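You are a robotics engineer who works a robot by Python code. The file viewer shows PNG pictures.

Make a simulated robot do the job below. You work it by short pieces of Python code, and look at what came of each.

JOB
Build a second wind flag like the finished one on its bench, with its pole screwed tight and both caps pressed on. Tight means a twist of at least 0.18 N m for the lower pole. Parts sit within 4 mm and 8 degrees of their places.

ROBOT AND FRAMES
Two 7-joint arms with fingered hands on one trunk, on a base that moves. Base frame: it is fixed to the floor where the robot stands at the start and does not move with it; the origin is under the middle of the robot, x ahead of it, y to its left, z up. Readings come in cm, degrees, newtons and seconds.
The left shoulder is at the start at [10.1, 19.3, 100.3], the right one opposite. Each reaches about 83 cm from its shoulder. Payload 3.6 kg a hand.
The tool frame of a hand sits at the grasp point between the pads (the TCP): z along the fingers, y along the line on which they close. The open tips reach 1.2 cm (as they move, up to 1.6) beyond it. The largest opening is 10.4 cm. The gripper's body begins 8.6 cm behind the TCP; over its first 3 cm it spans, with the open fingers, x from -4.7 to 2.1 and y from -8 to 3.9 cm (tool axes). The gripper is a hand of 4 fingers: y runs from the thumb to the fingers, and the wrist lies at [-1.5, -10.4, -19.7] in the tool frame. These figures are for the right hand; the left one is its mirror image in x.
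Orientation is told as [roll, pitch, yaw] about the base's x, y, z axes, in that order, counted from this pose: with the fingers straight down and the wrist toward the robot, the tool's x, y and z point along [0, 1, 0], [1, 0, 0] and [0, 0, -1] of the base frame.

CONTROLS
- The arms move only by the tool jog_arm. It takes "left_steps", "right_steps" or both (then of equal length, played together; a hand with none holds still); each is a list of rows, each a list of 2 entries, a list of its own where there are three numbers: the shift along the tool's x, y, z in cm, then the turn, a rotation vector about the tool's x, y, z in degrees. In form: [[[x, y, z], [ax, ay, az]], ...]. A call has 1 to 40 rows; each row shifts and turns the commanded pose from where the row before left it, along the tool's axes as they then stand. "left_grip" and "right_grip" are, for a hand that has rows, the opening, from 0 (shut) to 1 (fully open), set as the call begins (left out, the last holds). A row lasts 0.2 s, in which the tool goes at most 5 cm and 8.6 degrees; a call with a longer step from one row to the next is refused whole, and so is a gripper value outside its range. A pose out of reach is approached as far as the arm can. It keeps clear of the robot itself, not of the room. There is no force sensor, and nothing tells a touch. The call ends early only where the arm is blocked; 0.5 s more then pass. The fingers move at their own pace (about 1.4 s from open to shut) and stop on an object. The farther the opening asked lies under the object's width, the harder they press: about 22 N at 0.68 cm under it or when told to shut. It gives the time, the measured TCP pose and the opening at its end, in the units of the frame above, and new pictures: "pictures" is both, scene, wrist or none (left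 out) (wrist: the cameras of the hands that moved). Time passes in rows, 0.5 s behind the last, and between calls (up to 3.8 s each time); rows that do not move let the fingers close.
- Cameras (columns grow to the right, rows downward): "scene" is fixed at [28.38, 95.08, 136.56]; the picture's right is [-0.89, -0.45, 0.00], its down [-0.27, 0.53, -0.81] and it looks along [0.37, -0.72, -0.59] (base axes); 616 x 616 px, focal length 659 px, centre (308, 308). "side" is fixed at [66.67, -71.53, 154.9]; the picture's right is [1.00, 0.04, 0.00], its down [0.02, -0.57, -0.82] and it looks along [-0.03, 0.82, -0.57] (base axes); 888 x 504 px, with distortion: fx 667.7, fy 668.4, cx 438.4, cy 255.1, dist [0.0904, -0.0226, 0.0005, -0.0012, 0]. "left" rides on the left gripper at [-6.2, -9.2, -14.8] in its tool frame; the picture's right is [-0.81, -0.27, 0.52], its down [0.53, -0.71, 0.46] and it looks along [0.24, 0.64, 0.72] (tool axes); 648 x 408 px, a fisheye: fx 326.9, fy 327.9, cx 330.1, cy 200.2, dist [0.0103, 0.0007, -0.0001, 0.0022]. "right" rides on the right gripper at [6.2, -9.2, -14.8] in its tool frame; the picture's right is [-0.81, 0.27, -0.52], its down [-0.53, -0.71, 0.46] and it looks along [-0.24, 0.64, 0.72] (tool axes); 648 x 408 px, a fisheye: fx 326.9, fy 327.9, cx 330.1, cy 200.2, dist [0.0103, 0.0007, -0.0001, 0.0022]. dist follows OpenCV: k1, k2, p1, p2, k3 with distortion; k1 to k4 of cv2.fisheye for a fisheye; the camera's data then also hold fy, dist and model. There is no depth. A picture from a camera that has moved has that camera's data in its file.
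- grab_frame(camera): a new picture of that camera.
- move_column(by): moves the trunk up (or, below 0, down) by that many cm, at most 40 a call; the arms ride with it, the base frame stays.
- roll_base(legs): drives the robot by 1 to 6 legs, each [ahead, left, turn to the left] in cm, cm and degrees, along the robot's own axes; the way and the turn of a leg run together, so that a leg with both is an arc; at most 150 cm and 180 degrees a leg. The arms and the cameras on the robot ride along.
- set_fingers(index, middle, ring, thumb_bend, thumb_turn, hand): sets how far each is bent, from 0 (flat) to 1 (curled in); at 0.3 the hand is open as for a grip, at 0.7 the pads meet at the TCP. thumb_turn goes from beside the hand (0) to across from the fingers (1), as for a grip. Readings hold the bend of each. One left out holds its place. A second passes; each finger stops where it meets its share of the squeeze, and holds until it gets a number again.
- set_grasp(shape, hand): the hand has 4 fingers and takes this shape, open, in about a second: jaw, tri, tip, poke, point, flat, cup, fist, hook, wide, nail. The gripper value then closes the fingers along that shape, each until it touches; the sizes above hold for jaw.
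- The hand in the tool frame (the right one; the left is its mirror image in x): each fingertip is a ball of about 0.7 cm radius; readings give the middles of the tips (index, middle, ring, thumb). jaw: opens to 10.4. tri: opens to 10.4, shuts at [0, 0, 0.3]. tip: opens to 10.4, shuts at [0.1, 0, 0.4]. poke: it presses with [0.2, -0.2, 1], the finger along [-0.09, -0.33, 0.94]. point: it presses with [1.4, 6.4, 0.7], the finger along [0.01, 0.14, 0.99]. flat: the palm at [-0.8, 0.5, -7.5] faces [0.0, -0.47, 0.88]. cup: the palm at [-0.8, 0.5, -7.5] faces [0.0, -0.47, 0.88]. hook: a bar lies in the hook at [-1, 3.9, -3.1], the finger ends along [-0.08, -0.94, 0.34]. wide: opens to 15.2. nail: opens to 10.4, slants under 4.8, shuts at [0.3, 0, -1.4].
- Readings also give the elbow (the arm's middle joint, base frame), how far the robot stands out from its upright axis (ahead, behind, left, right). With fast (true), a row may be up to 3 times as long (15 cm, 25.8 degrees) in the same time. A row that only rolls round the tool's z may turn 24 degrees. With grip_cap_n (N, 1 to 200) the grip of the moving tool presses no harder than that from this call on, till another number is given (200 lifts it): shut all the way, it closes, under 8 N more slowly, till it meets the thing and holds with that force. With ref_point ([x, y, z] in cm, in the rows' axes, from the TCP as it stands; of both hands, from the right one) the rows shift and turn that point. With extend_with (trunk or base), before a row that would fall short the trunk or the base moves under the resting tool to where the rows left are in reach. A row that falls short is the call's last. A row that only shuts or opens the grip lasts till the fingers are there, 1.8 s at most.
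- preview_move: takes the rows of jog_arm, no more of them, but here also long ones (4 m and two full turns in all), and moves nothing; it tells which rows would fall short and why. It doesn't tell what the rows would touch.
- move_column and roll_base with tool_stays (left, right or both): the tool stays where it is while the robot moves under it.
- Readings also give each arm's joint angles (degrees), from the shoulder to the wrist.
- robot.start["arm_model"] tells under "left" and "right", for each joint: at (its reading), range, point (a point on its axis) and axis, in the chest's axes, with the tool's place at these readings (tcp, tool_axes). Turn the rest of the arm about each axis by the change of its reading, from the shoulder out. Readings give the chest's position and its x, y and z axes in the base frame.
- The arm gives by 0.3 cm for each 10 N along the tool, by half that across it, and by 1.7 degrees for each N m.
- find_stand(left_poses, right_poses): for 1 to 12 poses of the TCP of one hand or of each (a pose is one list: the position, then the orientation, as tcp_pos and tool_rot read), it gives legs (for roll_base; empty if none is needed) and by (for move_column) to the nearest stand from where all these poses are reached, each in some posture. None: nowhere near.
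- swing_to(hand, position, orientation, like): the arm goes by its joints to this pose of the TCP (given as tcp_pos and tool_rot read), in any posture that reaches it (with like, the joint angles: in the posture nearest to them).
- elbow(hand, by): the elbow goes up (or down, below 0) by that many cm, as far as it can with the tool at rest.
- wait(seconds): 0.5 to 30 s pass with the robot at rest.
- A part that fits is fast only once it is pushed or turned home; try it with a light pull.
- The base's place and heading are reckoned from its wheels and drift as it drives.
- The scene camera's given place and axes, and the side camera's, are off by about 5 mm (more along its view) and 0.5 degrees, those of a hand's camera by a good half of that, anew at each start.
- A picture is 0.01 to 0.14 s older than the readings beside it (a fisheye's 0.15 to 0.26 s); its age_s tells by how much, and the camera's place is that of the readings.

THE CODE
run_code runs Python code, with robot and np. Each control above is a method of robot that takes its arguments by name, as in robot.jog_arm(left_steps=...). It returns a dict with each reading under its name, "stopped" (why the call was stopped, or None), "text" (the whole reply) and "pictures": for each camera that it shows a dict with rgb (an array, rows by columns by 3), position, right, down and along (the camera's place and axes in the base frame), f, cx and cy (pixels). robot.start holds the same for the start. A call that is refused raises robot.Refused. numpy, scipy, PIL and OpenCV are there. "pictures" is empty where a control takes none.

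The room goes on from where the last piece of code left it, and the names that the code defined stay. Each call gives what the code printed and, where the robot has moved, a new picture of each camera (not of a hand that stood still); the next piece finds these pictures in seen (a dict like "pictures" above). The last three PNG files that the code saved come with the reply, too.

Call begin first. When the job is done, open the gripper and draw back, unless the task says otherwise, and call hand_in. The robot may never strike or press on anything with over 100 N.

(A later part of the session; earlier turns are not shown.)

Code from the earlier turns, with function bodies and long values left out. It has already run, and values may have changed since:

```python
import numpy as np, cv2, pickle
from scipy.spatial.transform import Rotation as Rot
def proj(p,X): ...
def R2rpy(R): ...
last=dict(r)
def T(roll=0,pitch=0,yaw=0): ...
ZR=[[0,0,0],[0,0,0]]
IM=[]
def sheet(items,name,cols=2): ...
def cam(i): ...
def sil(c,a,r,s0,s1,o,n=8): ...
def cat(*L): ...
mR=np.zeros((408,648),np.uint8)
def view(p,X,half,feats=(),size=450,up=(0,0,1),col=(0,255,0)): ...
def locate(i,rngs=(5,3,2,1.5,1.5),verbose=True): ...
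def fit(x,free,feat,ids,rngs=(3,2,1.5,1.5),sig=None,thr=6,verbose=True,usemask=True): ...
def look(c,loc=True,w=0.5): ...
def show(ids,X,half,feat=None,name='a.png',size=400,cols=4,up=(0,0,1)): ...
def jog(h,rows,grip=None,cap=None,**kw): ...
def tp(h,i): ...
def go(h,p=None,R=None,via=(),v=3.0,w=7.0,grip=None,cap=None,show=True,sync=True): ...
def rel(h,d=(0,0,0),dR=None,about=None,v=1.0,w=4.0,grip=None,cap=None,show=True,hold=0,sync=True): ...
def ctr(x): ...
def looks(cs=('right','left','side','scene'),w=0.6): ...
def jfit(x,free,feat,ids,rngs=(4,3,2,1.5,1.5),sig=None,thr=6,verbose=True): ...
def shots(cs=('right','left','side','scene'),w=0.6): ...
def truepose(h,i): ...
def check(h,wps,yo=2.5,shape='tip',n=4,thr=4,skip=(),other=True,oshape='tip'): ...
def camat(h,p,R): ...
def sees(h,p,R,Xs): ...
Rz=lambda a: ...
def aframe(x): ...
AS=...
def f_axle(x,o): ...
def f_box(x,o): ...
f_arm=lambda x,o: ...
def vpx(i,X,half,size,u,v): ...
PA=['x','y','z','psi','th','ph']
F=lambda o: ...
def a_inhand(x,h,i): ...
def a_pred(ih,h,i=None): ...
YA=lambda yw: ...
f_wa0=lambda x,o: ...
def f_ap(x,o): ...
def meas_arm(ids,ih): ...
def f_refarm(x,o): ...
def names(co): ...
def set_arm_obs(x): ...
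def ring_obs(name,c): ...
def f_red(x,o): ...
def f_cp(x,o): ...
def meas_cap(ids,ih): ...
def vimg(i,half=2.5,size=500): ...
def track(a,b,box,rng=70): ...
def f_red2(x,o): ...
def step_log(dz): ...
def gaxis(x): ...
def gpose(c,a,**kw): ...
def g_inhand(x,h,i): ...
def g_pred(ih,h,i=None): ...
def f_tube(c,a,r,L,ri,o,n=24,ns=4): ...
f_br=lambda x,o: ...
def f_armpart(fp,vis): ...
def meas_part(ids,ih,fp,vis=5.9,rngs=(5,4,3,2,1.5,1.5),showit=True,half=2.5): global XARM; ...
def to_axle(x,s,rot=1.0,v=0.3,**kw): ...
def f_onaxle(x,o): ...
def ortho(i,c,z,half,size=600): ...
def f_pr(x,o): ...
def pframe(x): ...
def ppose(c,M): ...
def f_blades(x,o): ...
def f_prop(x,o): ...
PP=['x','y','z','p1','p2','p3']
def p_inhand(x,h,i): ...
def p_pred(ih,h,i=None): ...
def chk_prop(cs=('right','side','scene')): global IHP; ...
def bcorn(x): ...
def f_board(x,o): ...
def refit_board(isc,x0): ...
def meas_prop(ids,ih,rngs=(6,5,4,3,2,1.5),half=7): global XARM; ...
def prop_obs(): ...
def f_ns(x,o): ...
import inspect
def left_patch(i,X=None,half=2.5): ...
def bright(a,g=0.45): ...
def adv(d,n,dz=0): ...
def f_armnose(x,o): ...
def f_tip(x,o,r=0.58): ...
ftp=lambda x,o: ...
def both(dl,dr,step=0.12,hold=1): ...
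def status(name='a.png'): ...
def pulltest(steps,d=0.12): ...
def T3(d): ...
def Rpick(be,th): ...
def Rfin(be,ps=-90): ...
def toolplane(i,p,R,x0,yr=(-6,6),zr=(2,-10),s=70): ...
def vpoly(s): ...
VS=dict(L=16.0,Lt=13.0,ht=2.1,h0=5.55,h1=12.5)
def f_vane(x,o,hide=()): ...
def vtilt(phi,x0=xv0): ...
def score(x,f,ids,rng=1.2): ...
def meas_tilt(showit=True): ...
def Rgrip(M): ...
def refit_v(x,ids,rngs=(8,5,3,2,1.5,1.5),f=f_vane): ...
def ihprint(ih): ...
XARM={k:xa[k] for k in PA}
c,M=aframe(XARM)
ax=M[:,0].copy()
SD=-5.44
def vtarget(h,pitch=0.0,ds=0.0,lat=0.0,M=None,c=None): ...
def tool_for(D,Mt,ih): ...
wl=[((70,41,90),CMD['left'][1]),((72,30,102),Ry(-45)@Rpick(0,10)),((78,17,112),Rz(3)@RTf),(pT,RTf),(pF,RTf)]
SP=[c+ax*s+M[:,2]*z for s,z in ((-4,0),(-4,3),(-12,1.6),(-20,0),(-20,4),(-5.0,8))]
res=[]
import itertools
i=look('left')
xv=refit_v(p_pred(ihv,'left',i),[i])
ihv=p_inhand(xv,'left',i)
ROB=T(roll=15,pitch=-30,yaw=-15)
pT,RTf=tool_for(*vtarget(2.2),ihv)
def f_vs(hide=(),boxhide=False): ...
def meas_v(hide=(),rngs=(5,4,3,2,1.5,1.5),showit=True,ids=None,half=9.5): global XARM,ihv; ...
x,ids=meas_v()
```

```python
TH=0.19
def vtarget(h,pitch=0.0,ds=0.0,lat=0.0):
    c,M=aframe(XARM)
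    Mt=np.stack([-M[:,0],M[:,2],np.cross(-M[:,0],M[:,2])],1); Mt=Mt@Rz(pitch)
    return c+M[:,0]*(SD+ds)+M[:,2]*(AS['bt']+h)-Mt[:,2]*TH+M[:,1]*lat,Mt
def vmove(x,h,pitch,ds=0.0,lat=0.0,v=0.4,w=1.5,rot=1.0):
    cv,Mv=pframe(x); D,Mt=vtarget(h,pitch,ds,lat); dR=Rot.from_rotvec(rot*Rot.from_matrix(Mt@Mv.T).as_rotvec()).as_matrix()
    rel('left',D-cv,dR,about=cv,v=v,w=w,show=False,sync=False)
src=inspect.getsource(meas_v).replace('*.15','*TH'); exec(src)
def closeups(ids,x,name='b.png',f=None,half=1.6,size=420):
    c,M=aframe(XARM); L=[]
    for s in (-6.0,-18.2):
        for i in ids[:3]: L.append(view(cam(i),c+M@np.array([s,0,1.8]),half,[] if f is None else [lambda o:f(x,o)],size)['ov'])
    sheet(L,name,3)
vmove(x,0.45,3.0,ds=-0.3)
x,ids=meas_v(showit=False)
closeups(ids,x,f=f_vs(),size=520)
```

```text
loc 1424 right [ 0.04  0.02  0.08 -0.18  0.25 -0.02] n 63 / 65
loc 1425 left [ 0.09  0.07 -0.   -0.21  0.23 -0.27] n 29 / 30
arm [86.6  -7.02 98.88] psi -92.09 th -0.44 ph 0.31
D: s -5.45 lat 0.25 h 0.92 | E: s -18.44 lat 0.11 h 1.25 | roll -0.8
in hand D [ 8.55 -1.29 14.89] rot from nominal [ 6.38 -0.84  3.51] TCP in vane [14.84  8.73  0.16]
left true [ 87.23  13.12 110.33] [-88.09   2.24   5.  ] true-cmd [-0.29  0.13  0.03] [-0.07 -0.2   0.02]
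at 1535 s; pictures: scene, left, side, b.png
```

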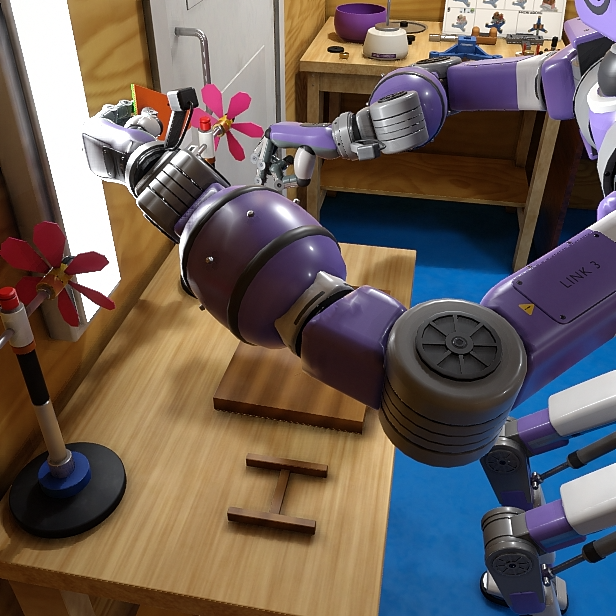

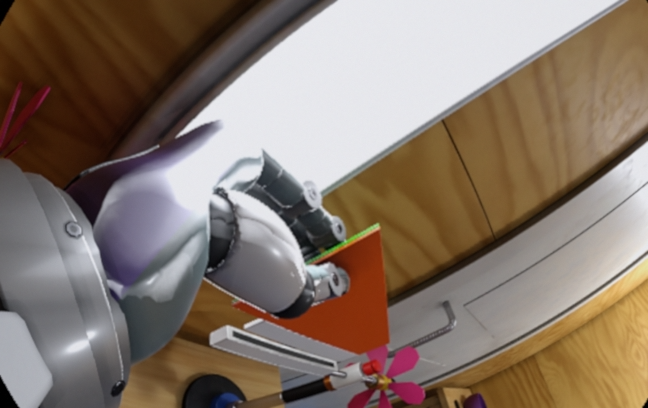

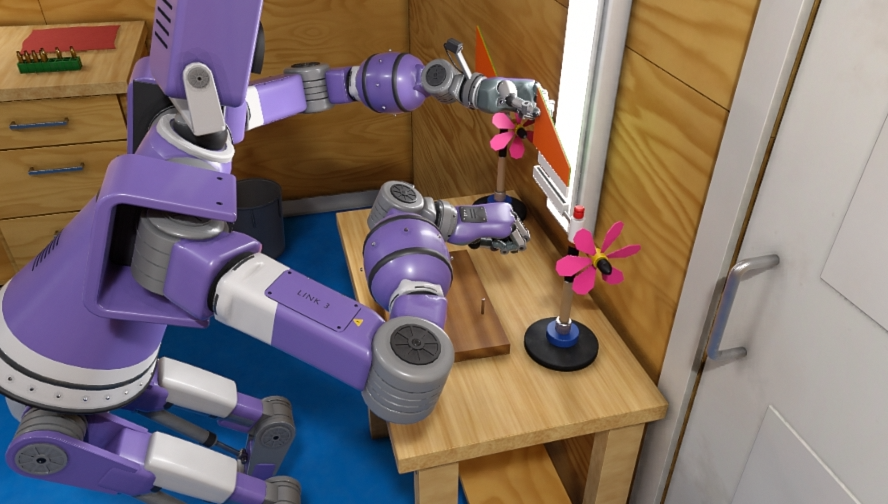

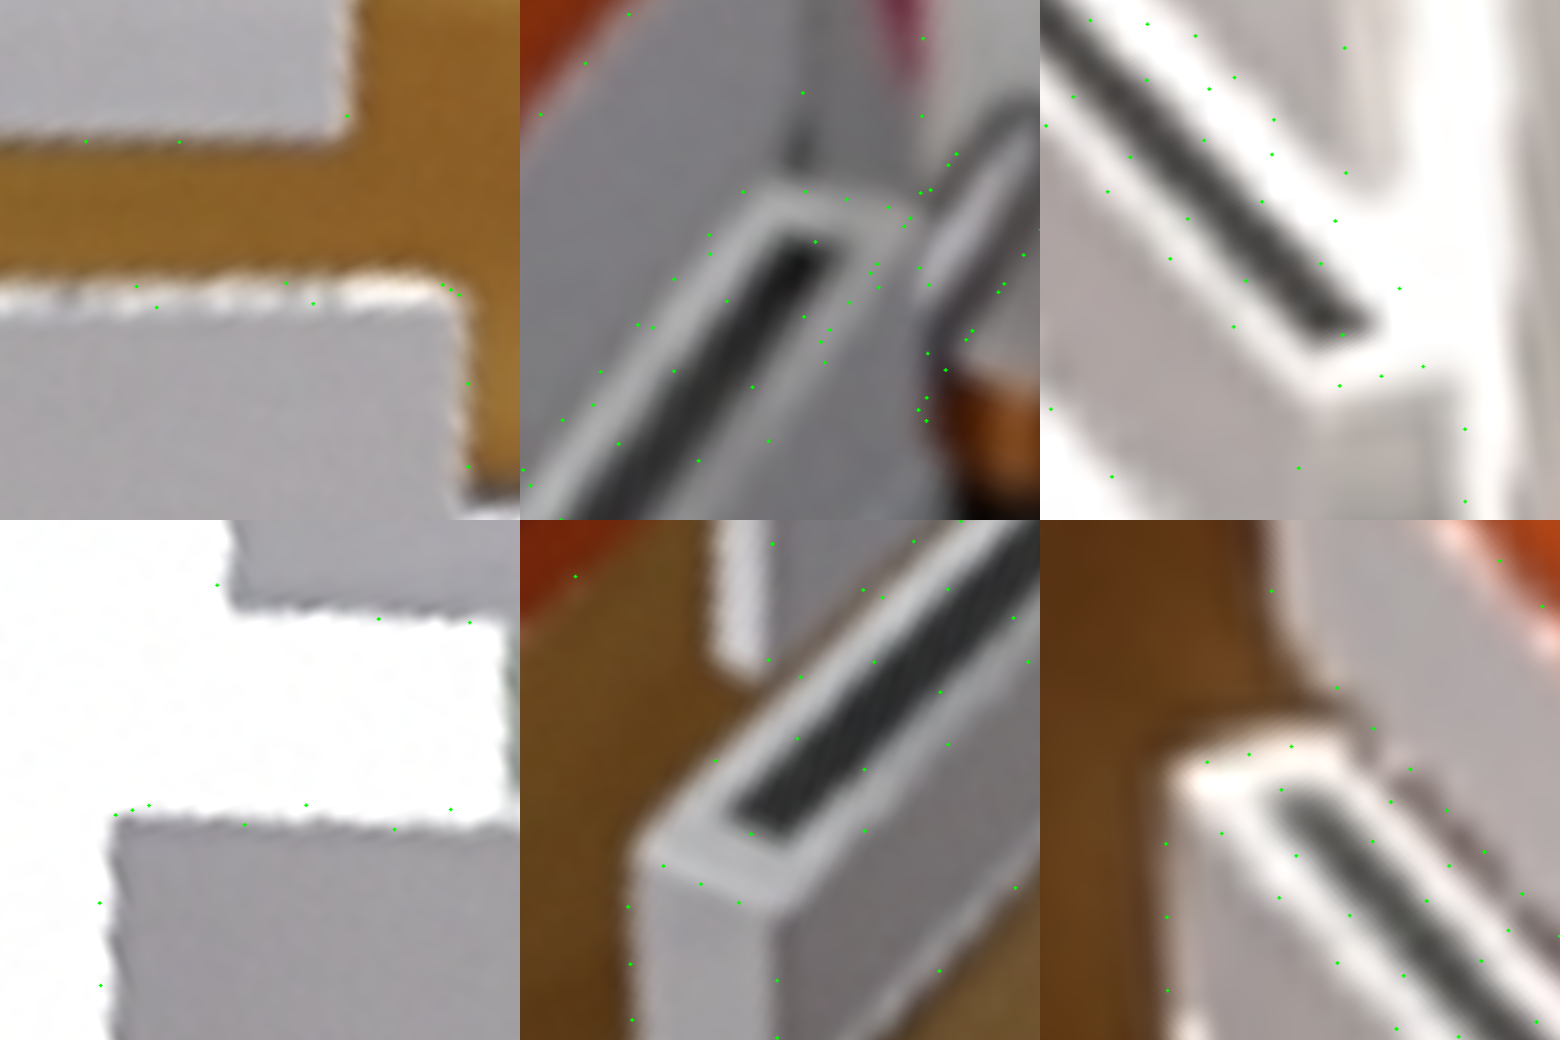

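```python
TH=0.2
vmove(x,0.35,2.5,ds=-0.3,v=0.25)
x,ids=meas_v(showit=False,rngs=(4,3,2,1.5,1.5))
closeups(ids,x,f=f_vs(),size=520)
```

```text
loc 1428 right [ 0.03  0.02  0.08 -0.18  0.26 -0.03] n 60 / 64
loc 1429 left [ 0.1   0.09  0.   -0.25  0.26 -0.3 ] n 30 / 32
arm [86.6  -7.02 98.86] psi -91.42 th -0.68 ph 0.38
D: s -5.81 lat -0.41 h 0.07 | E: s -18.79 lat -0.40 h 0.88 | roll 4.4
in hand D [ 8.71 -1.78 14.77] rot from nominal [ 5.79 -0.1  -0.79] TCP in vane [14.85  8.75  0.16]
left true [ 87.26  13.2  109.92] [-86.66   2.94   4.51] true-cmd [-0.28  0.09 -0.07] [ 0.21 -0.14  0.07]
at 1537 s; pictures: scene, left, side, b.png
```

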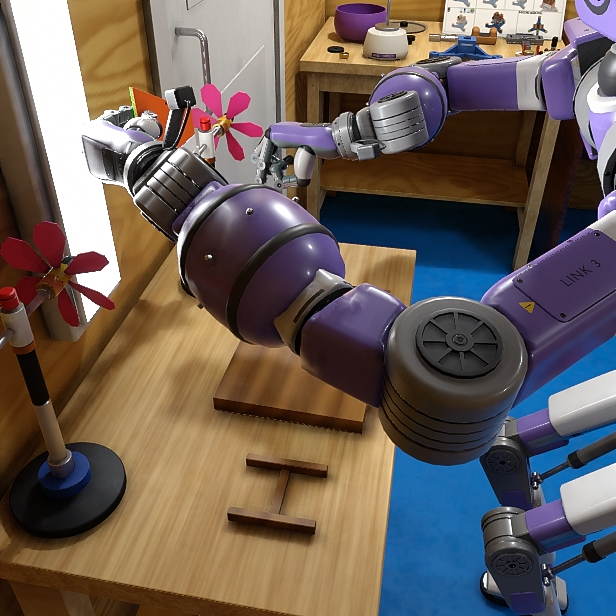

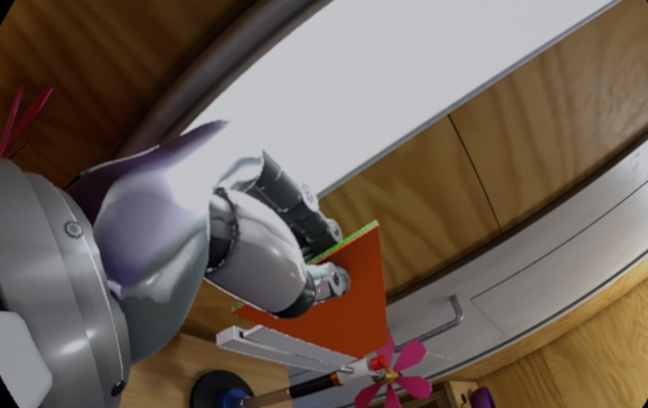

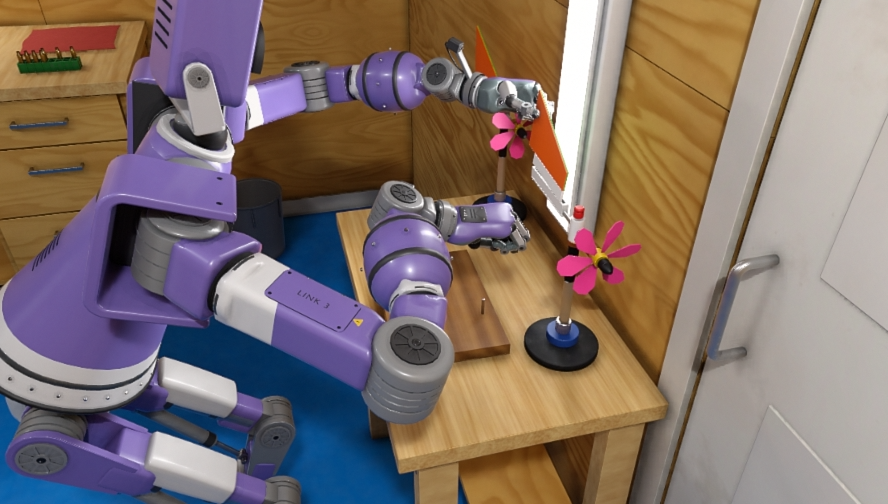

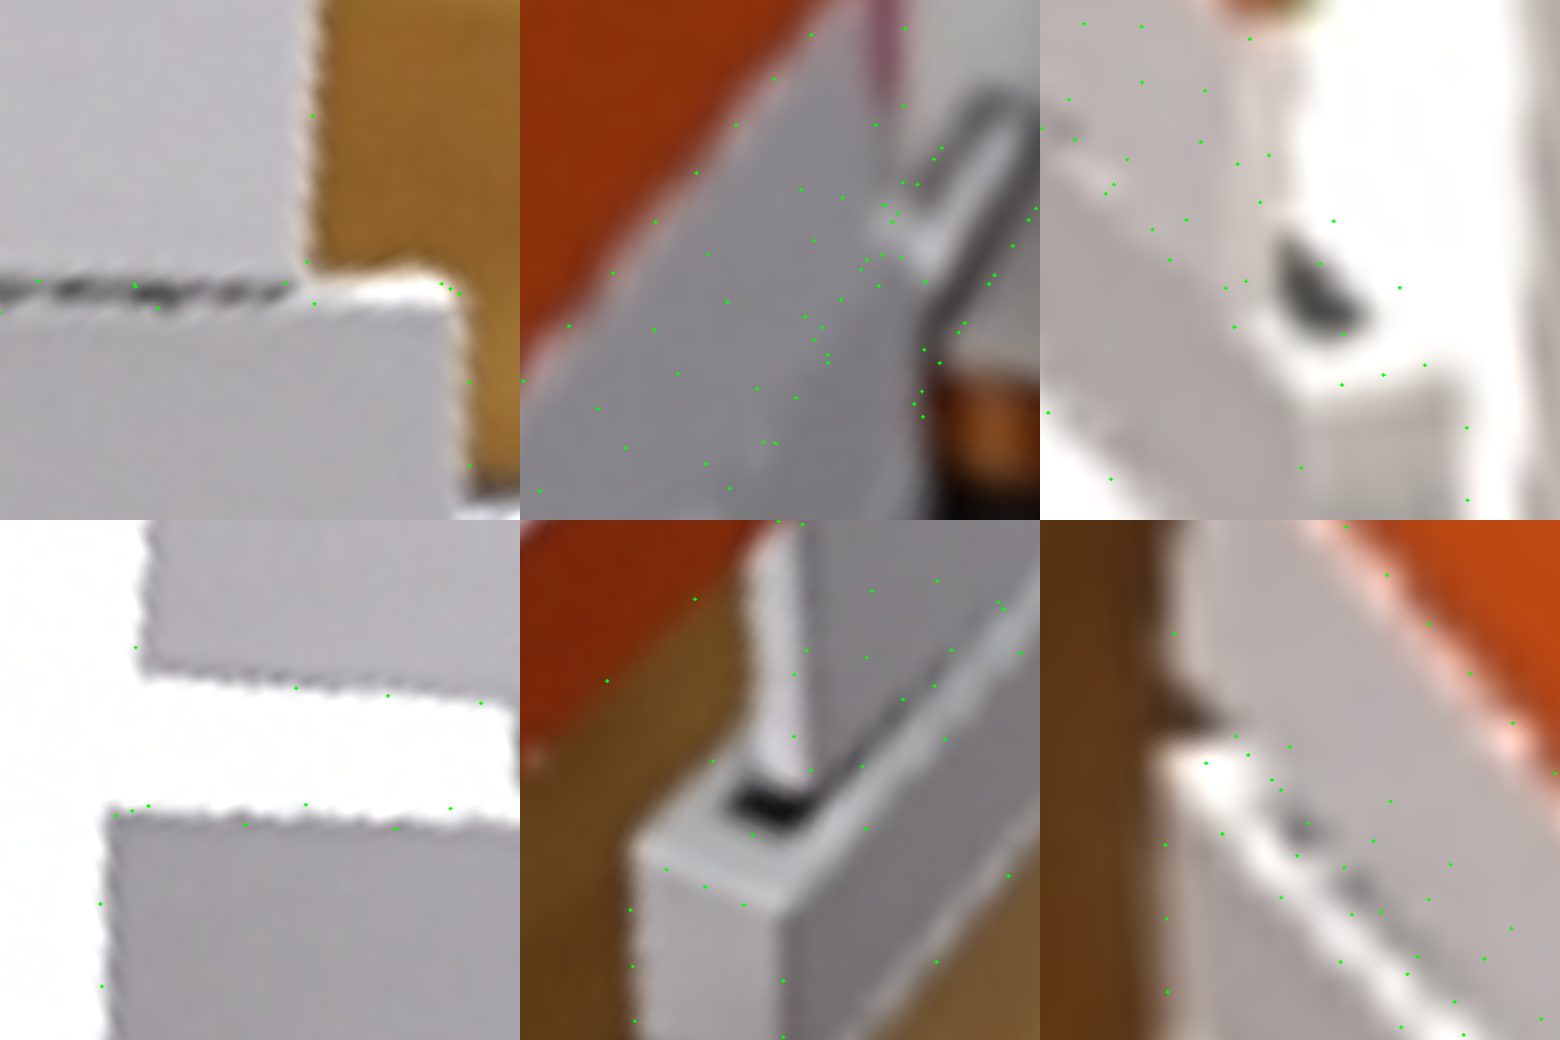

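```python
def quick():
    global ihv
    i=look('left',loc=False); IM[i]['e']=np.zeros(6)
    p,R=truepose('left',i); x=p_pred(ihv,'left',i)
    x=fit(x,PP,f_vane,[i],rngs=(6,4,3,2,1.5,1.5),sig=dict(x=.3,y=.3,z=.3,p1=.06,p2=.06,p3=.06),verbose=False)
    ihv=p_inhand(x,'left',i); ihprint(ihv); print('   ',last['left_fingertips'],last['left_bend'])
rel('left',(0,0,0.9),v=0.3,show=False,sync=False)
for k in range(3): quick()
print('small moves')
for d in (0.2,-0.2,0.2,-0.2):
    rel('left',(0,0,d),v=0.2,show=False,sync=False); quick()
```

```text
in hand D [ 9.36 -1.78 14.22] rot from nominal [ 5.52  2.72 -0.99] TCP in vane [14.75  8.69  0.23]
    [[-0.7, 0.47, 0.38], [0.82, 0.39, 0.32], [2.49, -0.45, -6.46], [0.03, -0.96, 0.27]] [0.7, 0.71, 1.0, 0.68, 1.0]
in hand D [ 9.41 -1.87 14.22] rot from nominal [ 5.99  2.88 -0.92] TCP in vane [14.79  8.7   0.2 ]
    [[-0.89, 0.32, 0.38], [0.9, 0.51, 0.33], [2.49, -0.45, -6.46], [0.03, -0.96, 0.27]] [0.71, 0.71, 1.0, 0.68, 1.0]
in hand D [ 8.46 -1.74 14.17] rot from nominal [ 4.65 -0.1   0.79] TCP in vane [14.26  8.47  0.7 ]
    [[-0.72, 0.56, 0.45], [1.06, 0.42, 0.31], [2.49, -0.45, -6.46], [0.03, -0.96, 0.27]] [0.7, 0.71, 1.0, 0.68, 1.0]
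small moves
in hand D [ 8.73 -1.59 13.72] rot from nominal [3.58 0.92 0.93] TCP in vane [13.94  8.49  0.86]
    [[-0.83, 0.48, 0.42], [0.69, 0.36, 0.36], [2.49, -0.45, -6.46], [0.03, -0.96, 0.27]] [0.7, 0.71, 1.0, 0.68, 1.0]
in hand D [ 8.98 -1.87 13.55] rot from nominal [ 3.78  1.58 -1.05] TCP in vane [13.88  8.62  0.8 ]
    [[-0.78, 0.51, 0.42], [0.88, 0.59, 0.57], [2.49, -0.45, -6.46], [0.06, -0.86, 0.18]] [0.7, 0.7, 1.0, 0.69, 1.0]
in hand D [ 8.49 -1.66 13.63] rot from nominal [3.55 0.33 1.24] TCP in vane [13.76  8.39  0.99]
    [[-0.86, 0.45, 0.39], [0.96, 0.5, 0.31], [2.49, -0.45, -6.46], [0.04, -0.94, 0.26]] [0.7, 0.71, 1.0, 0.69, 1.0]
in hand D [ 8.64 -1.81 13.12] rot from nominal [3.54 0.69 1.75] TCP in vane [13.32  8.44  1.25]
    [[-0.86, 0.45, 0.39], [1.12, 0.53, 0.39], [2.49, -0.45, -6.46], [0.11, -0.89, 0.2]] [0.7, 0.71, 1.0, 0.68, 1.0]
at 1546 s; pictures: scene, left, side
```

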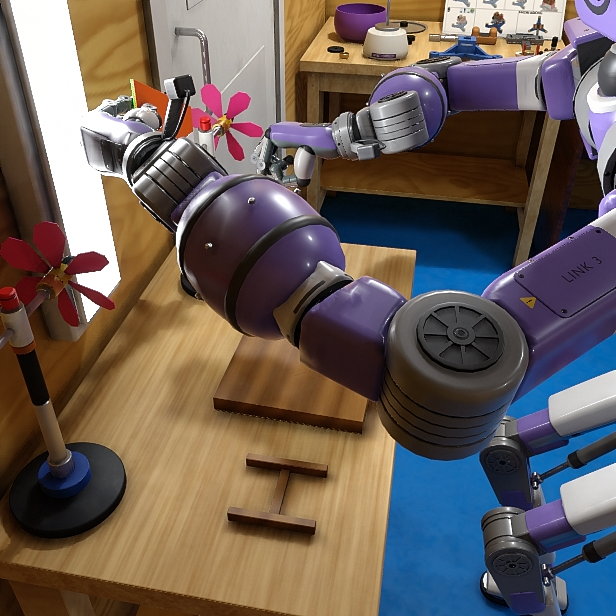

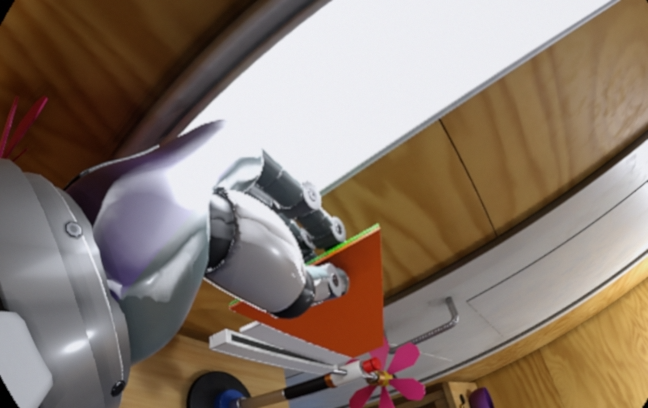

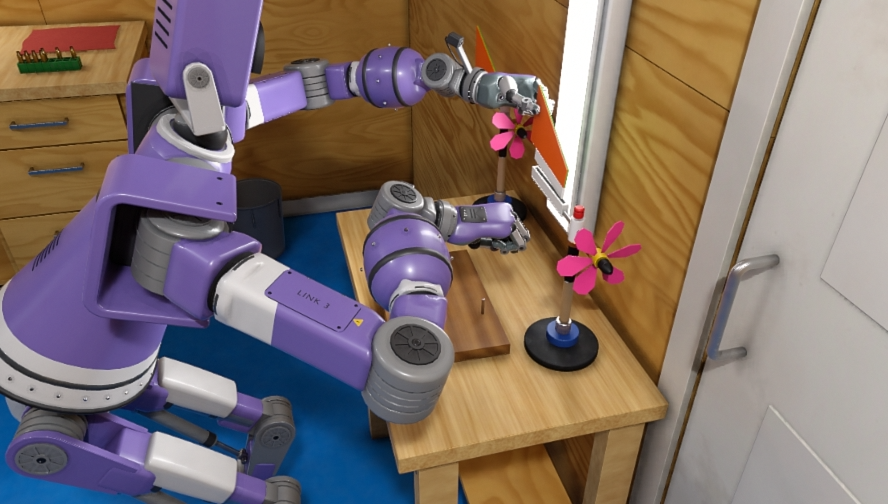

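```python
ihv=p_inhand(x,'left',ids[1])
rel('left',(0,0,0.5),v=0.3,show=False,sync=False,grip=0.0,cap=200,hold=3)
x,ids=meas_v(showit=False,rngs=(8,6,4,3,2,1.5,1.5))
def fast(ref,hide=()):
    "vane pose only, cameras as in the reference set (hands at rest) "
    global ihv
    ii=shots(('right','left','side'),w=0.5)
    for a,b in zip(ii,ref): IM[a]['e']=IM[b]['e'].copy()
    xx=fit(p_pred(ihv,'left',ii[1]),PP,lambda x,o:f_vane(x,o,hide),ii,rngs=(6,4,3,2,1.5,1.5),sig=dict(x=.3,y=.3,z=.3,p1=.05,p2=.05,p3=.05),verbose=False)
    ihv=p_inhand(xx,'left',ii[1]); c,M=aframe(XARM); cv,Mv=pframe(xx)
    Dm=M.T@(cv+Mv[:,2]*TH-c); Em=M.T@(cv+Mv[:,2]*TH+Mv[:,0]*VS['Lt']-c)
    print('D: s %.2f lat %.2f h %.2f | E: s %.2f lat %.2f h %.2f | roll %.1f'%(Dm[0],Dm[1],Dm[2]-AS['bt'],Em[0],Em[1],Em[2]-AS['bt'],np.degrees(np.arcsin((M.T@Mv[:,1])[1]))),last['left_fingertips'][:2])
    return xx,ii
for k in range(8): fast(ids)
```

```text
loc 1439 right [ 0.04  0.03  0.08 -0.17  0.24 -0.02] n 60 / 64
loc 1440 left [ 0.12  0.07  0.02 -0.16  0.32 -0.32] n 31 / 31
arm [86.57 -7.12 98.91] psi -92.29 th -0.22 ph 0.36
D: s -6.18 lat -0.21 h 1.12 | E: s -19.16 lat -0.02 h 1.90 | roll 1.8
in hand D [ 9.13 -1.51 14.72] rot from nominal [7.35 0.25 2.19] TCP in vane [14.85  9.04 -0.05]
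left true [ 87.35  13.37 111.45] [-86.71   3.22   4.47] true-cmd [-0.19  0.26  0.06] [0.15 0.13 0.03]
D: s -6.28 lat -0.12 h 0.35 | E: s -19.18 lat 0.50 h 1.83 | roll 0.5 [[-0.72, 0.3, 0.44], [1.31, 0.25, 0.18]]
D: s -6.24 lat 0.06 h 0.30 | E: s -19.14 lat 0.62 h 1.83 | roll 0.7 [[-0.81, 0.39, 0.37], [1.05, 0.4, 0.28]]
D: s -6.01 lat 0.55 h 0.96 | E: s -18.96 lat 0.42 h 2.06 | roll 1.5 [[-0.95, 0.35, 0.29], [1.11, 0.47, 0.38]]
D: s -5.91 lat 1.49 h 1.21 | E: s -18.87 lat 1.04 h 2.14 | roll -2.5 [[-0.88, 0.21, 0.25], [0.63, 0.49, 0.46]]
D: s -5.77 lat 1.99 h 1.57 | E: s -18.74 lat 1.36 h 2.21 | roll -6.0 [[-1.12, 0.12, 0.36], [0.63, 0.49, 0.46]]
D: s -5.80 lat 1.65 h 1.53 | E: s -18.76 lat 0.94 h 2.14 | roll -5.0 [[-1.12, 0.12, 0.36], [0.9, 0.55, 0.44]]
D: s -5.82 lat 1.78 h 1.42 | E: s -18.77 lat 1.02 h 2.10 | roll -5.1 [[-1.12, 0.12, 0.36], [0.94, 0.46, 0.36]]
D: s -5.94 lat 1.84 h 1.05 | E: s -18.90 lat 1.69 h 2.08 | roll -8.7 [[-0.9, 0.29, 0.32], [0.7, 0.51, 0.23]]
at 1552 s; pictures: scene, left, side
```

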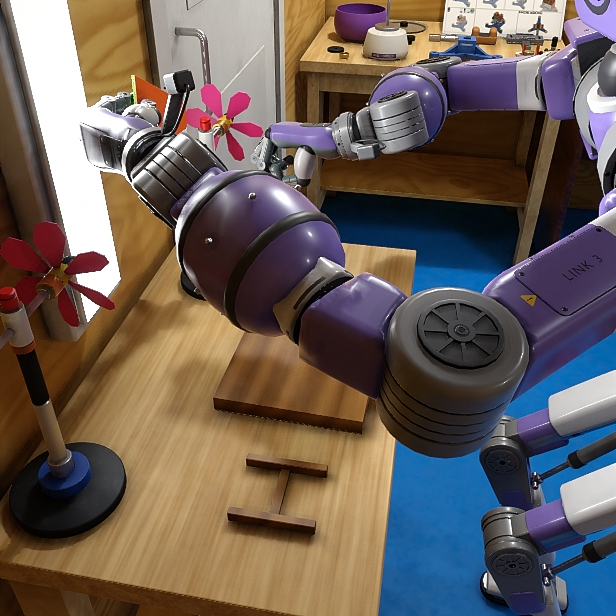

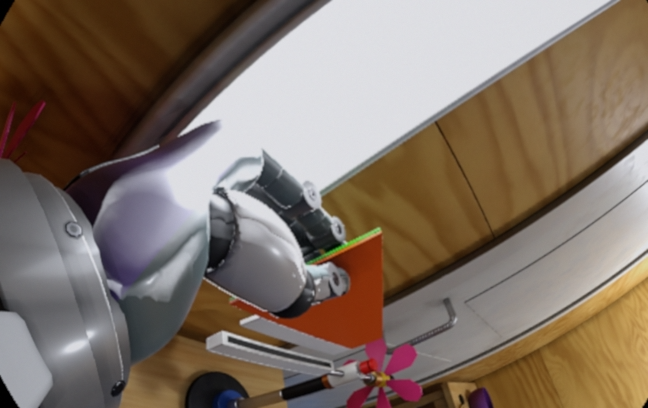

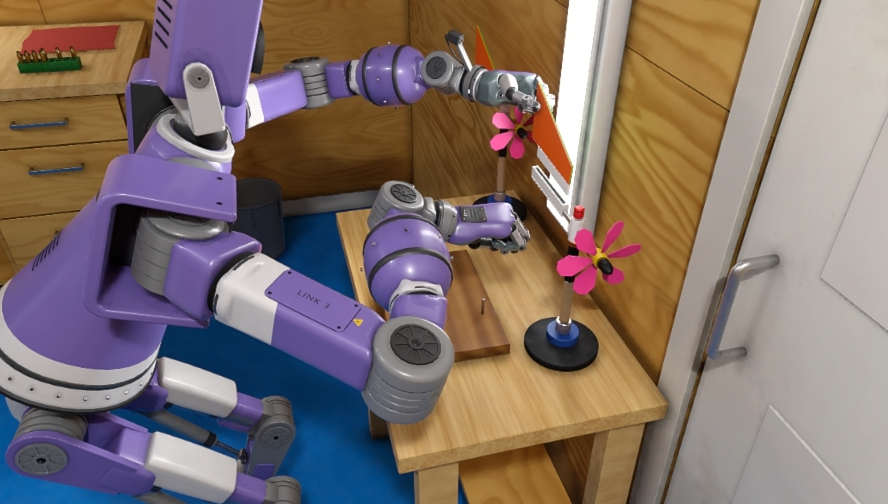

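```python
jog('left',[ZR]*3,grip=0.0,cap=12)
x,ids=meas_v(showit=False,rngs=(10,8,6,4,3,2,1.5,1.5))
for k in range(6): xx,ii=fast(ids)
ihprint(ihv); print(last['left_fingertips'],last['left_bend'])
c,M=aframe(XARM); show(ii,c+M@np.array([-12.5,0,5]),10,lambda o:f_vane(xx,o),name='a.png',size=600,cols=3)
```

```text
loc 1467 right [ 0.04  0.02  0.09 -0.18  0.25 -0.01] n 62 / 65
loc 1468 left [ 0.11  0.07  0.02 -0.17  0.31 -0.31] n 31 / 31
arm [86.58 -7.09 98.92] psi -91.73 th 0.57 ph -2.25
D: s -6.03 lat 1.99 h 0.96 | E: s -18.98 lat 1.45 h 1.88 | roll -9.3
in hand D [ 9.04  0.86 15.06] rot from nominal [ 3.74  1.31 10.45] TCP in vane [15.21  8.78 -0.21]
left true [ 87.18  13.29 111.35] [-86.68   2.88   4.37] true-cmd [-0.36  0.18 -0.04] [ 0.2  -0.2  -0.06]
D: s -6.21 lat 1.69 h 0.69 | E: s -19.14 lat 1.41 h 1.88 | roll -8.7 [[-0.85, 0.35, 0.39], [0.81, 0.36, 0.31]]
D: s -6.24 lat 1.60 h 0.67 | E: s -19.17 lat 1.44 h 1.95 | roll -8.6 [[-0.85, 0.35, 0.39], [0.81, 0.36, 0.31]]
D: s -6.29 lat 1.70 h 0.56 | E: s -19.21 lat 1.54 h 1.88 | roll -9.2 [[-0.85, 0.35, 0.39], [0.91, 0.54, 0.35]]
D: s -6.31 lat 1.71 h 0.51 | E: s -19.23 lat 1.55 h 1.87 | roll -9.2 [[-0.85, 0.35, 0.39], [0.91, 0.54, 0.35]]
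D: s -6.30 lat 1.72 h 0.53 | E: s -19.22 lat 1.54 h 1.87 | roll -9.2 [[-0.85, 0.35, 0.39], [0.91, 0.54, 0.35]]
D: s -6.31 lat 1.73 h 0.56 | E: s -19.23 lat 1.71 h 1.92 | roll -10.2 [[-0.89, 0.31, 0.4], [0.91, 0.54, 0.35]]
in hand D [ 9.46  0.65 14.76] rot from nominal [ 6.18  3.08 11.45] TCP in vane [15.16  8.74 -0.42]
[[-0.89, 0.31, 0.4], [0.91, 0.54, 0.35], [2.49, -0.45, -6.46], [-0.01, -1.02, 0.31]] [0.7, 0.71, 1.0, 0.68, 1.0]
at 1556 s; pictures: scene, side, a.png
```

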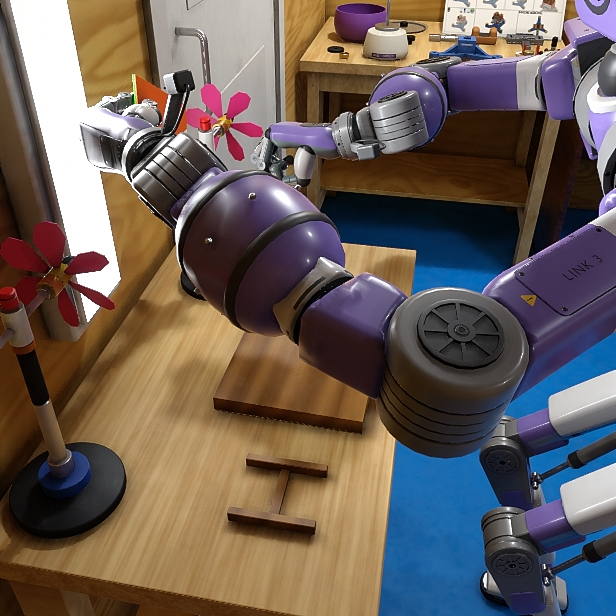

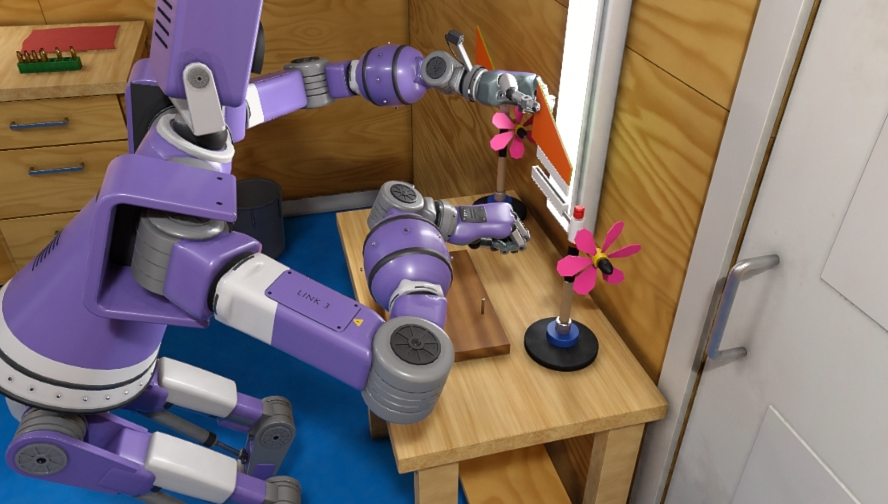

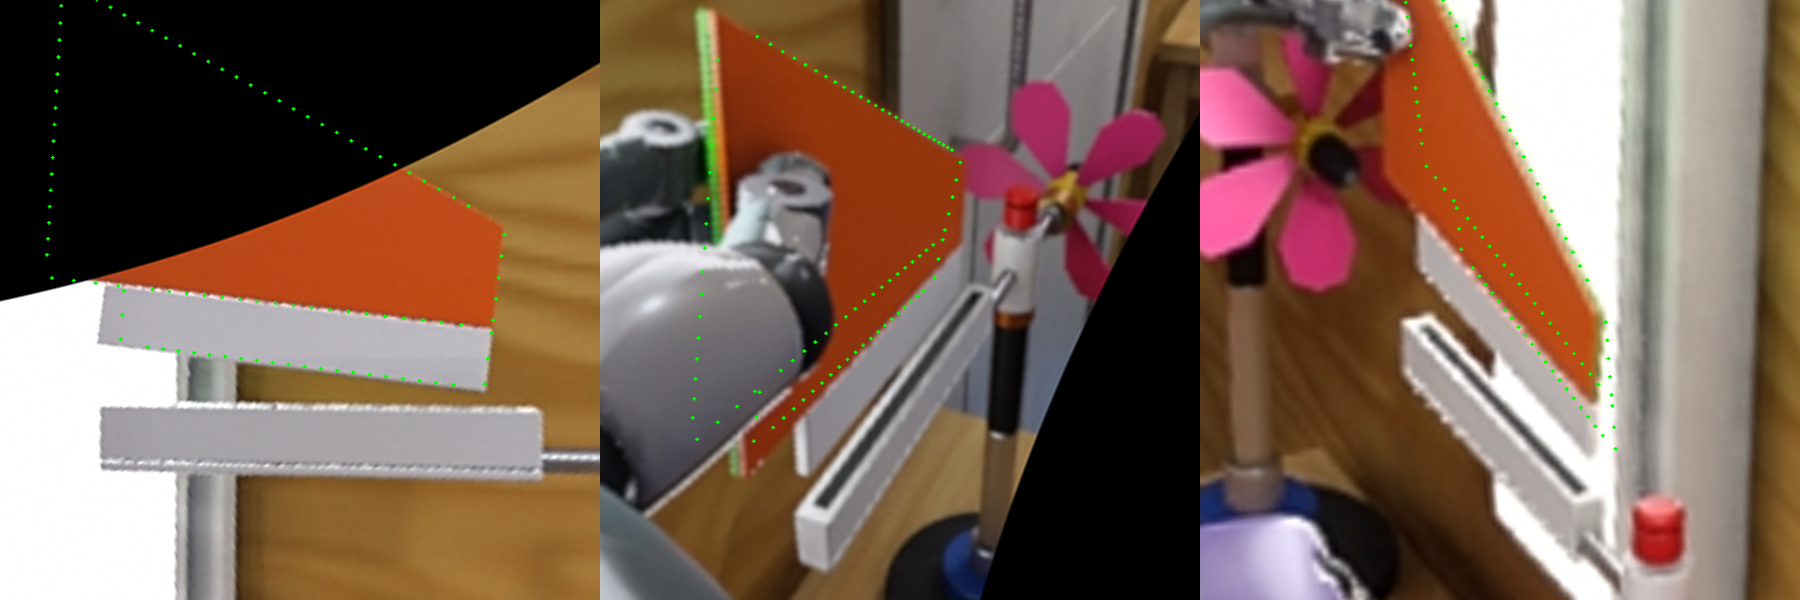

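```python
from scipy.optimize import least_squares
from scipy import ndimage as ndi
def osd(i):
    if 'osd' not in IM[i]:
        a=IM[i]['rgb'].astype(float); m=(a[...,0]>2.0*a[...,1])&(a[...,1]>1.7*a[...,2])&(a[...,0]>70)
        m=ndi.binary_opening(m,iterations=1)
        IM[i]['osd']=np.where(m,-(ndi.distance_transform_edt(m)-.5),ndi.distance_transform_edt(~m)-.5).astype(np.float32)
    return IM[i]['osd']
Qv=vpoly(VS); OP=np.vstack([np.linspace(Qv[a],Qv[b],n+2)[1:-1] for a,b,n in ((6,3,24),(3,4,14),(4,5,24),(5,6,10))]); OP=np.c_[OP,np.zeros(len(OP))]
NOMV=np.array([[0,-1,0],[0,0,1],[-1,0,0]],float)
def chamfer(ii,il,v0=(14.8,8.8,0.15,6,0,3),pinch=True):
    p,R=truepose('left',il); cs=[cam(i) for i in ii]
    def pose_(v):
        Mv=R@Rot.from_rotvec(np.radians(v[3:])).as_matrix()@NOMV; return p-Mv@v[:3],Mv
    def res(v,sc):
        cv,Mv=pose_(v); X=cv+OP@Mv.T; out=[]
        for i,cm in zip(ii,cs):
            uv=proj(cm,X); H,W=osd(i).shape; ok=(uv[:,0]>3)&(uv[:,0]<W-4)&(uv[:,1]>3)&(uv[:,1]<H-4)
            d=ndi.map_coordinates(osd(i),[uv[:,1],uv[:,0]],order=1,mode='nearest')
            if cm.get('mask') is not None: ok&=cm['mask'][np.clip(uv[:,1],0,H-1).astype(int),np.clip(uv[:,0],0,W-1).astype(int)]==0
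            d=d*ok; out.append(np.sign(d)*sc*np.sqrt(np.log1p((d/sc)**2)))
        return np.r_[np.concatenate(out),(v[:3]-np.array([14.8,8.8,.15]))/np.array([.4,.4,.08])]
    v=np.array(v0,float)
    for sc in (8,3,1.2): v=least_squares(res,v,args=(sc,),diff_step=None,x_scale=[.1,.1,.1,1,1,1],max_nfev=30).x
    return ppose(*pose_(v)),v,float(np.sum(res(v,1.2)**2))
def rel_report(xx):
    c,M=aframe(XARM); cv,Mv=pframe(xx)
    Dm=M.T@(cv+Mv[:,2]*TH-c); Em=M.T@(cv+Mv[:,2]*TH+Mv[:,0]*VS['Lt']-c)
    print('D: s %.2f lat %.2f h %.2f | E: s %.2f lat %.2f h %.2f | roll %.1f'%(Dm[0],Dm[1],Dm[2]-AS['bt'],Em[0],Em[1],Em[2]-AS['bt'],np.degrees(np.arcsin((M.T@Mv[:,1])[1]))),end=' ')
    return Dm,Em
XARM=dict(x=86.59,y=-7.04,z=98.88,psi=np.radians(-92.1),th=np.radians(-.3),ph=0.005)
sets=[[i,i+1,i+2] for i in range(1420,len(IM)-2) if IM[i]['cam']=='right' and IM[i+1]['cam']=='left' and IM[i+2]['cam']=='side']
for s_ in sets:
    xx,v,cost=chamfer(s_,s_[1]); print(s_[0],end=' '); rel_report(xx); print(v.round(2),round(cost))
c,M=aframe(XARM); show(s_,c+M@np.array([-12.5,0,5]),10,lambda o:f_vane(xx,o),name='a.png',size=600,cols=3)
```

```text
1420 D: s -5.73 lat -0.43 h 1.75 | E: s -18.72 lat -0.48 h 2.23 | roll 0.4 [14.82  8.68  0.14  7.2   0.33  3.76] 74
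1424 D: s -5.55 lat 0.29 h 0.86 | E: s -18.54 lat 0.12 h 1.29 | roll -0.3 [14.87  8.62  0.11  6.29 -0.19  3.08] 97
1428 D: s -5.92 lat -0.28 h 0.01 | E: s -18.90 lat -0.22 h 0.78 | roll 1.9 [14.8   8.69  0.11  6.68  0.    1.69] 89
1439 D: s -6.17 lat -0.59 h 0.54 | E: s -19.14 lat -0.16 h 1.41 | roll 1.6 [14.88  9.57  0.11  8.23  0.62  2.3 ] 357
1443 D: s -6.22 lat -0.97 h 0.58 | E: s -19.17 lat -0.73 h 1.74 | roll 4.1 [15.04  9.24  0.3   7.3   2.01 -0.2 ] 232
1446 D: s -6.03 lat -0.45 h 0.85 | E: s -19.00 lat -0.38 h 1.68 | roll 2.4 [14.96  9.31  0.25  6.65  0.41  1.46] 243
1449 D: s -5.91 lat 0.80 h 1.13 | E: s -18.87 lat 0.34 h 2.02 | roll -1.2 [15.11  8.96  0.2   4.32  0.36  5.07] 146
1452 D: s -5.91 lat 1.66 h 1.33 | E: s -18.87 lat 1.14 h 2.22 | roll -5.9 [15.14  8.81  0.13  4.07  0.2   9.81] 146
1455 D: s -5.82 lat 2.12 h 1.63 | E: s -18.78 lat 1.54 h 2.34 | roll -8.7 [15.12  8.76  0.15  3.78 -0.68 12.49] 144
1458 D: s -5.83 lat 1.70 h 1.46 | E: s -18.79 lat 1.01 h 2.25 | roll -5.2 [15.16  8.76  0.18  3.31 -0.17  9.06] 160
1461 D: s -5.89 lat 1.78 h 1.46 | E: s -18.86 lat 1.16 h 2.23 | roll -6.3 [15.09  8.81  0.18  3.59 -0.29 10.13] 136
1464 D: s -5.98 lat 0.64 h 1.16 | E: s -18.93 lat 0.10 h 2.10 | roll 0.4 [15.08  8.86  0.2   3.96  0.7   3.49] 129
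1467 D: s -6.12 lat 0.64 h 1.04 | E: s -19.04 lat -0.29 h 2.17 | roll 2.2 [14.98  8.69  0.21  2.12  1.43  1.49] 94
1471 D: s -6.07 lat 0.59 h 1.07 | E: s -19.02 lat -0.19 h 1.92 | roll 1.0 [14.84  8.97  0.25  2.82  0.22  2.58] 193
1474 D: s -6.24 lat 0.52 h 0.85 | E: s -19.15 lat -0.34 h 2.11 | roll 2.3 [14.97  8.74  0.23  2.38  2.03  1.44] 112
1477 D: s -6.21 lat 0.69 h 0.89 | E: s -19.14 lat -0.12 h 1.90 | roll 0.7 [14.83  8.98  0.22  2.69  0.89  2.87] 178
1480 D: s -6.15 lat 0.57 h 0.96 | E: s -19.09 lat -0.15 h 1.87 | roll 0.7 [14.82  9.02  0.24  3.09  0.49  2.85] 199
1483 D: s -6.23 lat 0.62 h 0.88 | E: s -19.17 lat -0.02 h 1.91 | roll -0.1 [14.83  8.97  0.23  3.43  1.    3.69] 172
1486 D: s -6.21 lat 0.83 h 0.91 | E: s -19.15 lat 0.13 h 1.92 | roll -0.7 [14.83  8.96  0.19  3.16  0.85  4.33] 180
at 1556 s; pictures: a.png
```

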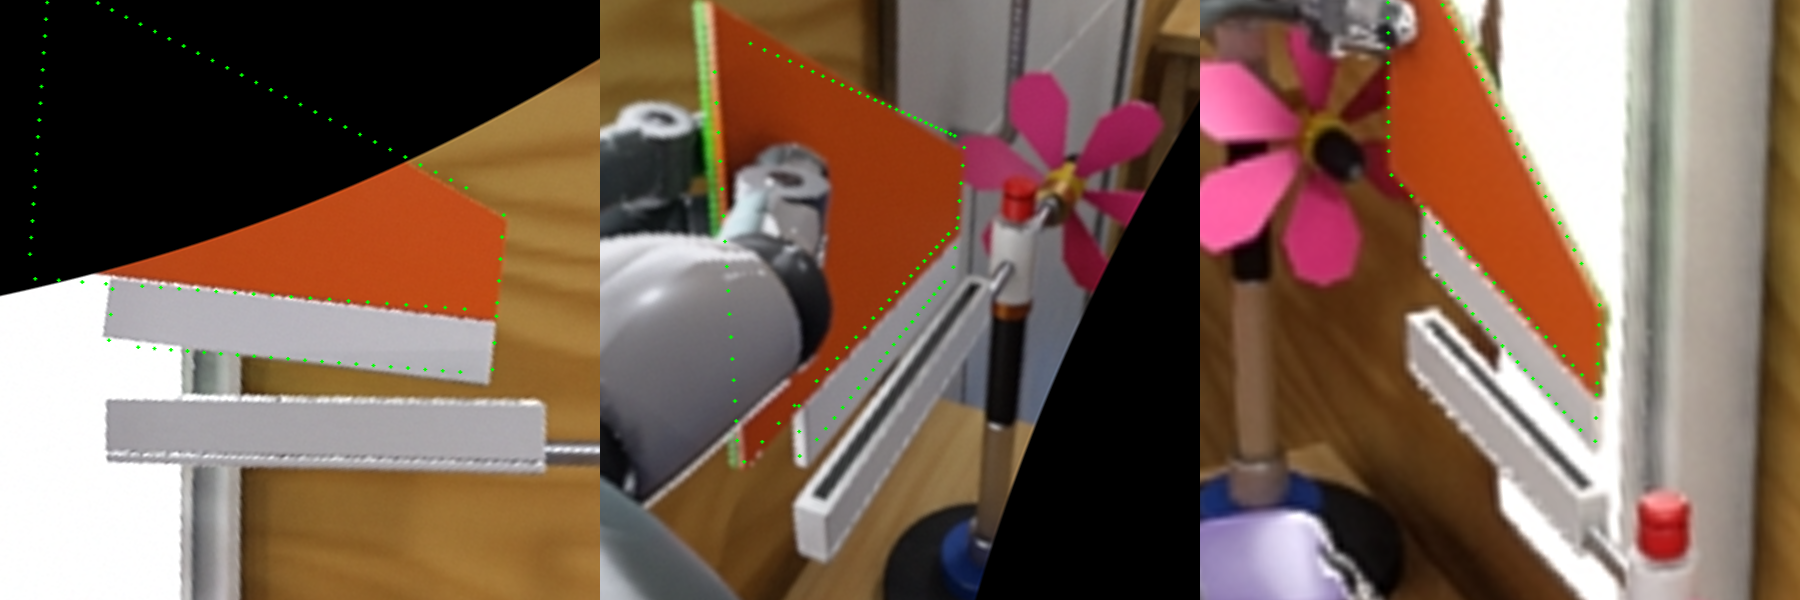

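```python
ASG2=dict(x=.05,y=.05,z=.03,psi=.02,th=.005,ph=.005)
XA0=dict(x=86.59,y=-7.04,z=98.88,th=np.radians(-.3),ph=0.005)
def f_armonly(x,o):
    c,M=aframe(x); a=M[:,0]
    return cat(f_box(x,o),sil(c,M[:,2],1.108,-1.9,1.9,o,6),sil(c,a,AS['rr'],1.8,AS['c0']-.4,o,6),sil(c,a,AS['rr'],-4.6,-1.4,o,6))
vlast=(14.9,8.8,.15,4,1,3)
def meas2(ii=None,hide=(),showit=False):
    global XARM,ihv,vlast
    if ii is None: ii=shots(('right','left','side'),w=0.5)
    for i in ii: locate(i,verbose=False)
    xa_=jfit({**XA0,'psi':XARM['psi']},PA,f_armonly,ii,rngs=(3,2,1.5),sig=ASG2,verbose=False)
    x,v,cost=chamfer(ii,ii[1],vlast); x.update({'a_'+k:xa_[k] for k in PA}); f=f_vs(hide)
    x=jfit(x,PP+['a_'+k for k in PA],f,ii,rngs=(2.5,2,1.5,1.5),sig=dict(x=.15,y=.15,z=.15,p1=.015,p2=.015,p3=.015,**{'a_'+k:s for k,s in ASG2.items()}),verbose=False)
    XARM={k:x['a_'+k] for k in PA}; ihv=p_inhand(x,'left',ii[1]); _,vlast,cost=chamfer(ii,ii[1],v)
    Dm,Em=rel_report(x); print('| psi %.2f th %.2f'%tuple(np.degrees([XARM['psi'],XARM['th']])),vlast.round(2),round(cost))
    if showit:
        c,M=aframe(XARM); show(ii,c+M@np.array([-12.5,0,4]),9,lambda o:f(x,o),name='a.png',size=640,cols=3)
    return x,ii,Dm,Em
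for s_ in [sets[0],sets[1],sets[2],sets[-7],sets[-5],sets[-3]]: meas2(s_)
x,ii,Dm,Em=meas2(sets[-1],showit=True)
```

```text
D: s -5.65 lat -0.53 h 1.74 | E: s -18.64 lat -0.64 h 2.21 | roll 1.3 | psi -92.16 th -0.46 [14.82  8.68  0.13  6.99  0.38  2.88] 78
D: s -5.45 lat 0.28 h 0.92 | E: s -18.44 lat 0.13 h 1.25 | roll -0.8 | psi -92.13 th -0.47 [14.83  8.65  0.14  6.43 -0.46  4.31] 86
D: s -5.82 lat -0.40 h 0.07 | E: s -18.80 lat -0.39 h 0.87 | roll 4.3 | psi -91.40 th -0.71 [14.8   8.7   0.11  7.   -0.04  2.25] 92
D: s -6.15 lat 0.68 h 0.87 | E: s -19.06 lat -0.11 h 2.14 | roll 2.4 | psi -91.37 th -0.47 [14.82  8.62  0.28  2.06  1.94  1.87] 70
D: s -6.32 lat 0.53 h 0.63 | E: s -19.21 lat -0.18 h 2.14 | roll 2.9 | psi -91.35 th -0.48 [14.85  8.62  0.27  2.05  3.17  1.04] 74
D: s -6.41 lat 0.64 h 0.48 | E: s -19.29 lat -0.05 h 2.10 | roll 2.1 | psi -91.35 th -0.47 [14.87  8.64  0.24  2.11  3.65  1.51] 79
D: s -6.32 lat 1.00 h 0.47 | E: s -19.20 lat 0.19 h 2.08 | roll 1.6 | psi -91.37 th -0.45 [14.87  8.68  0.19  2.78  3.21  3.53] 100
at 1556 s; pictures: a.png
```

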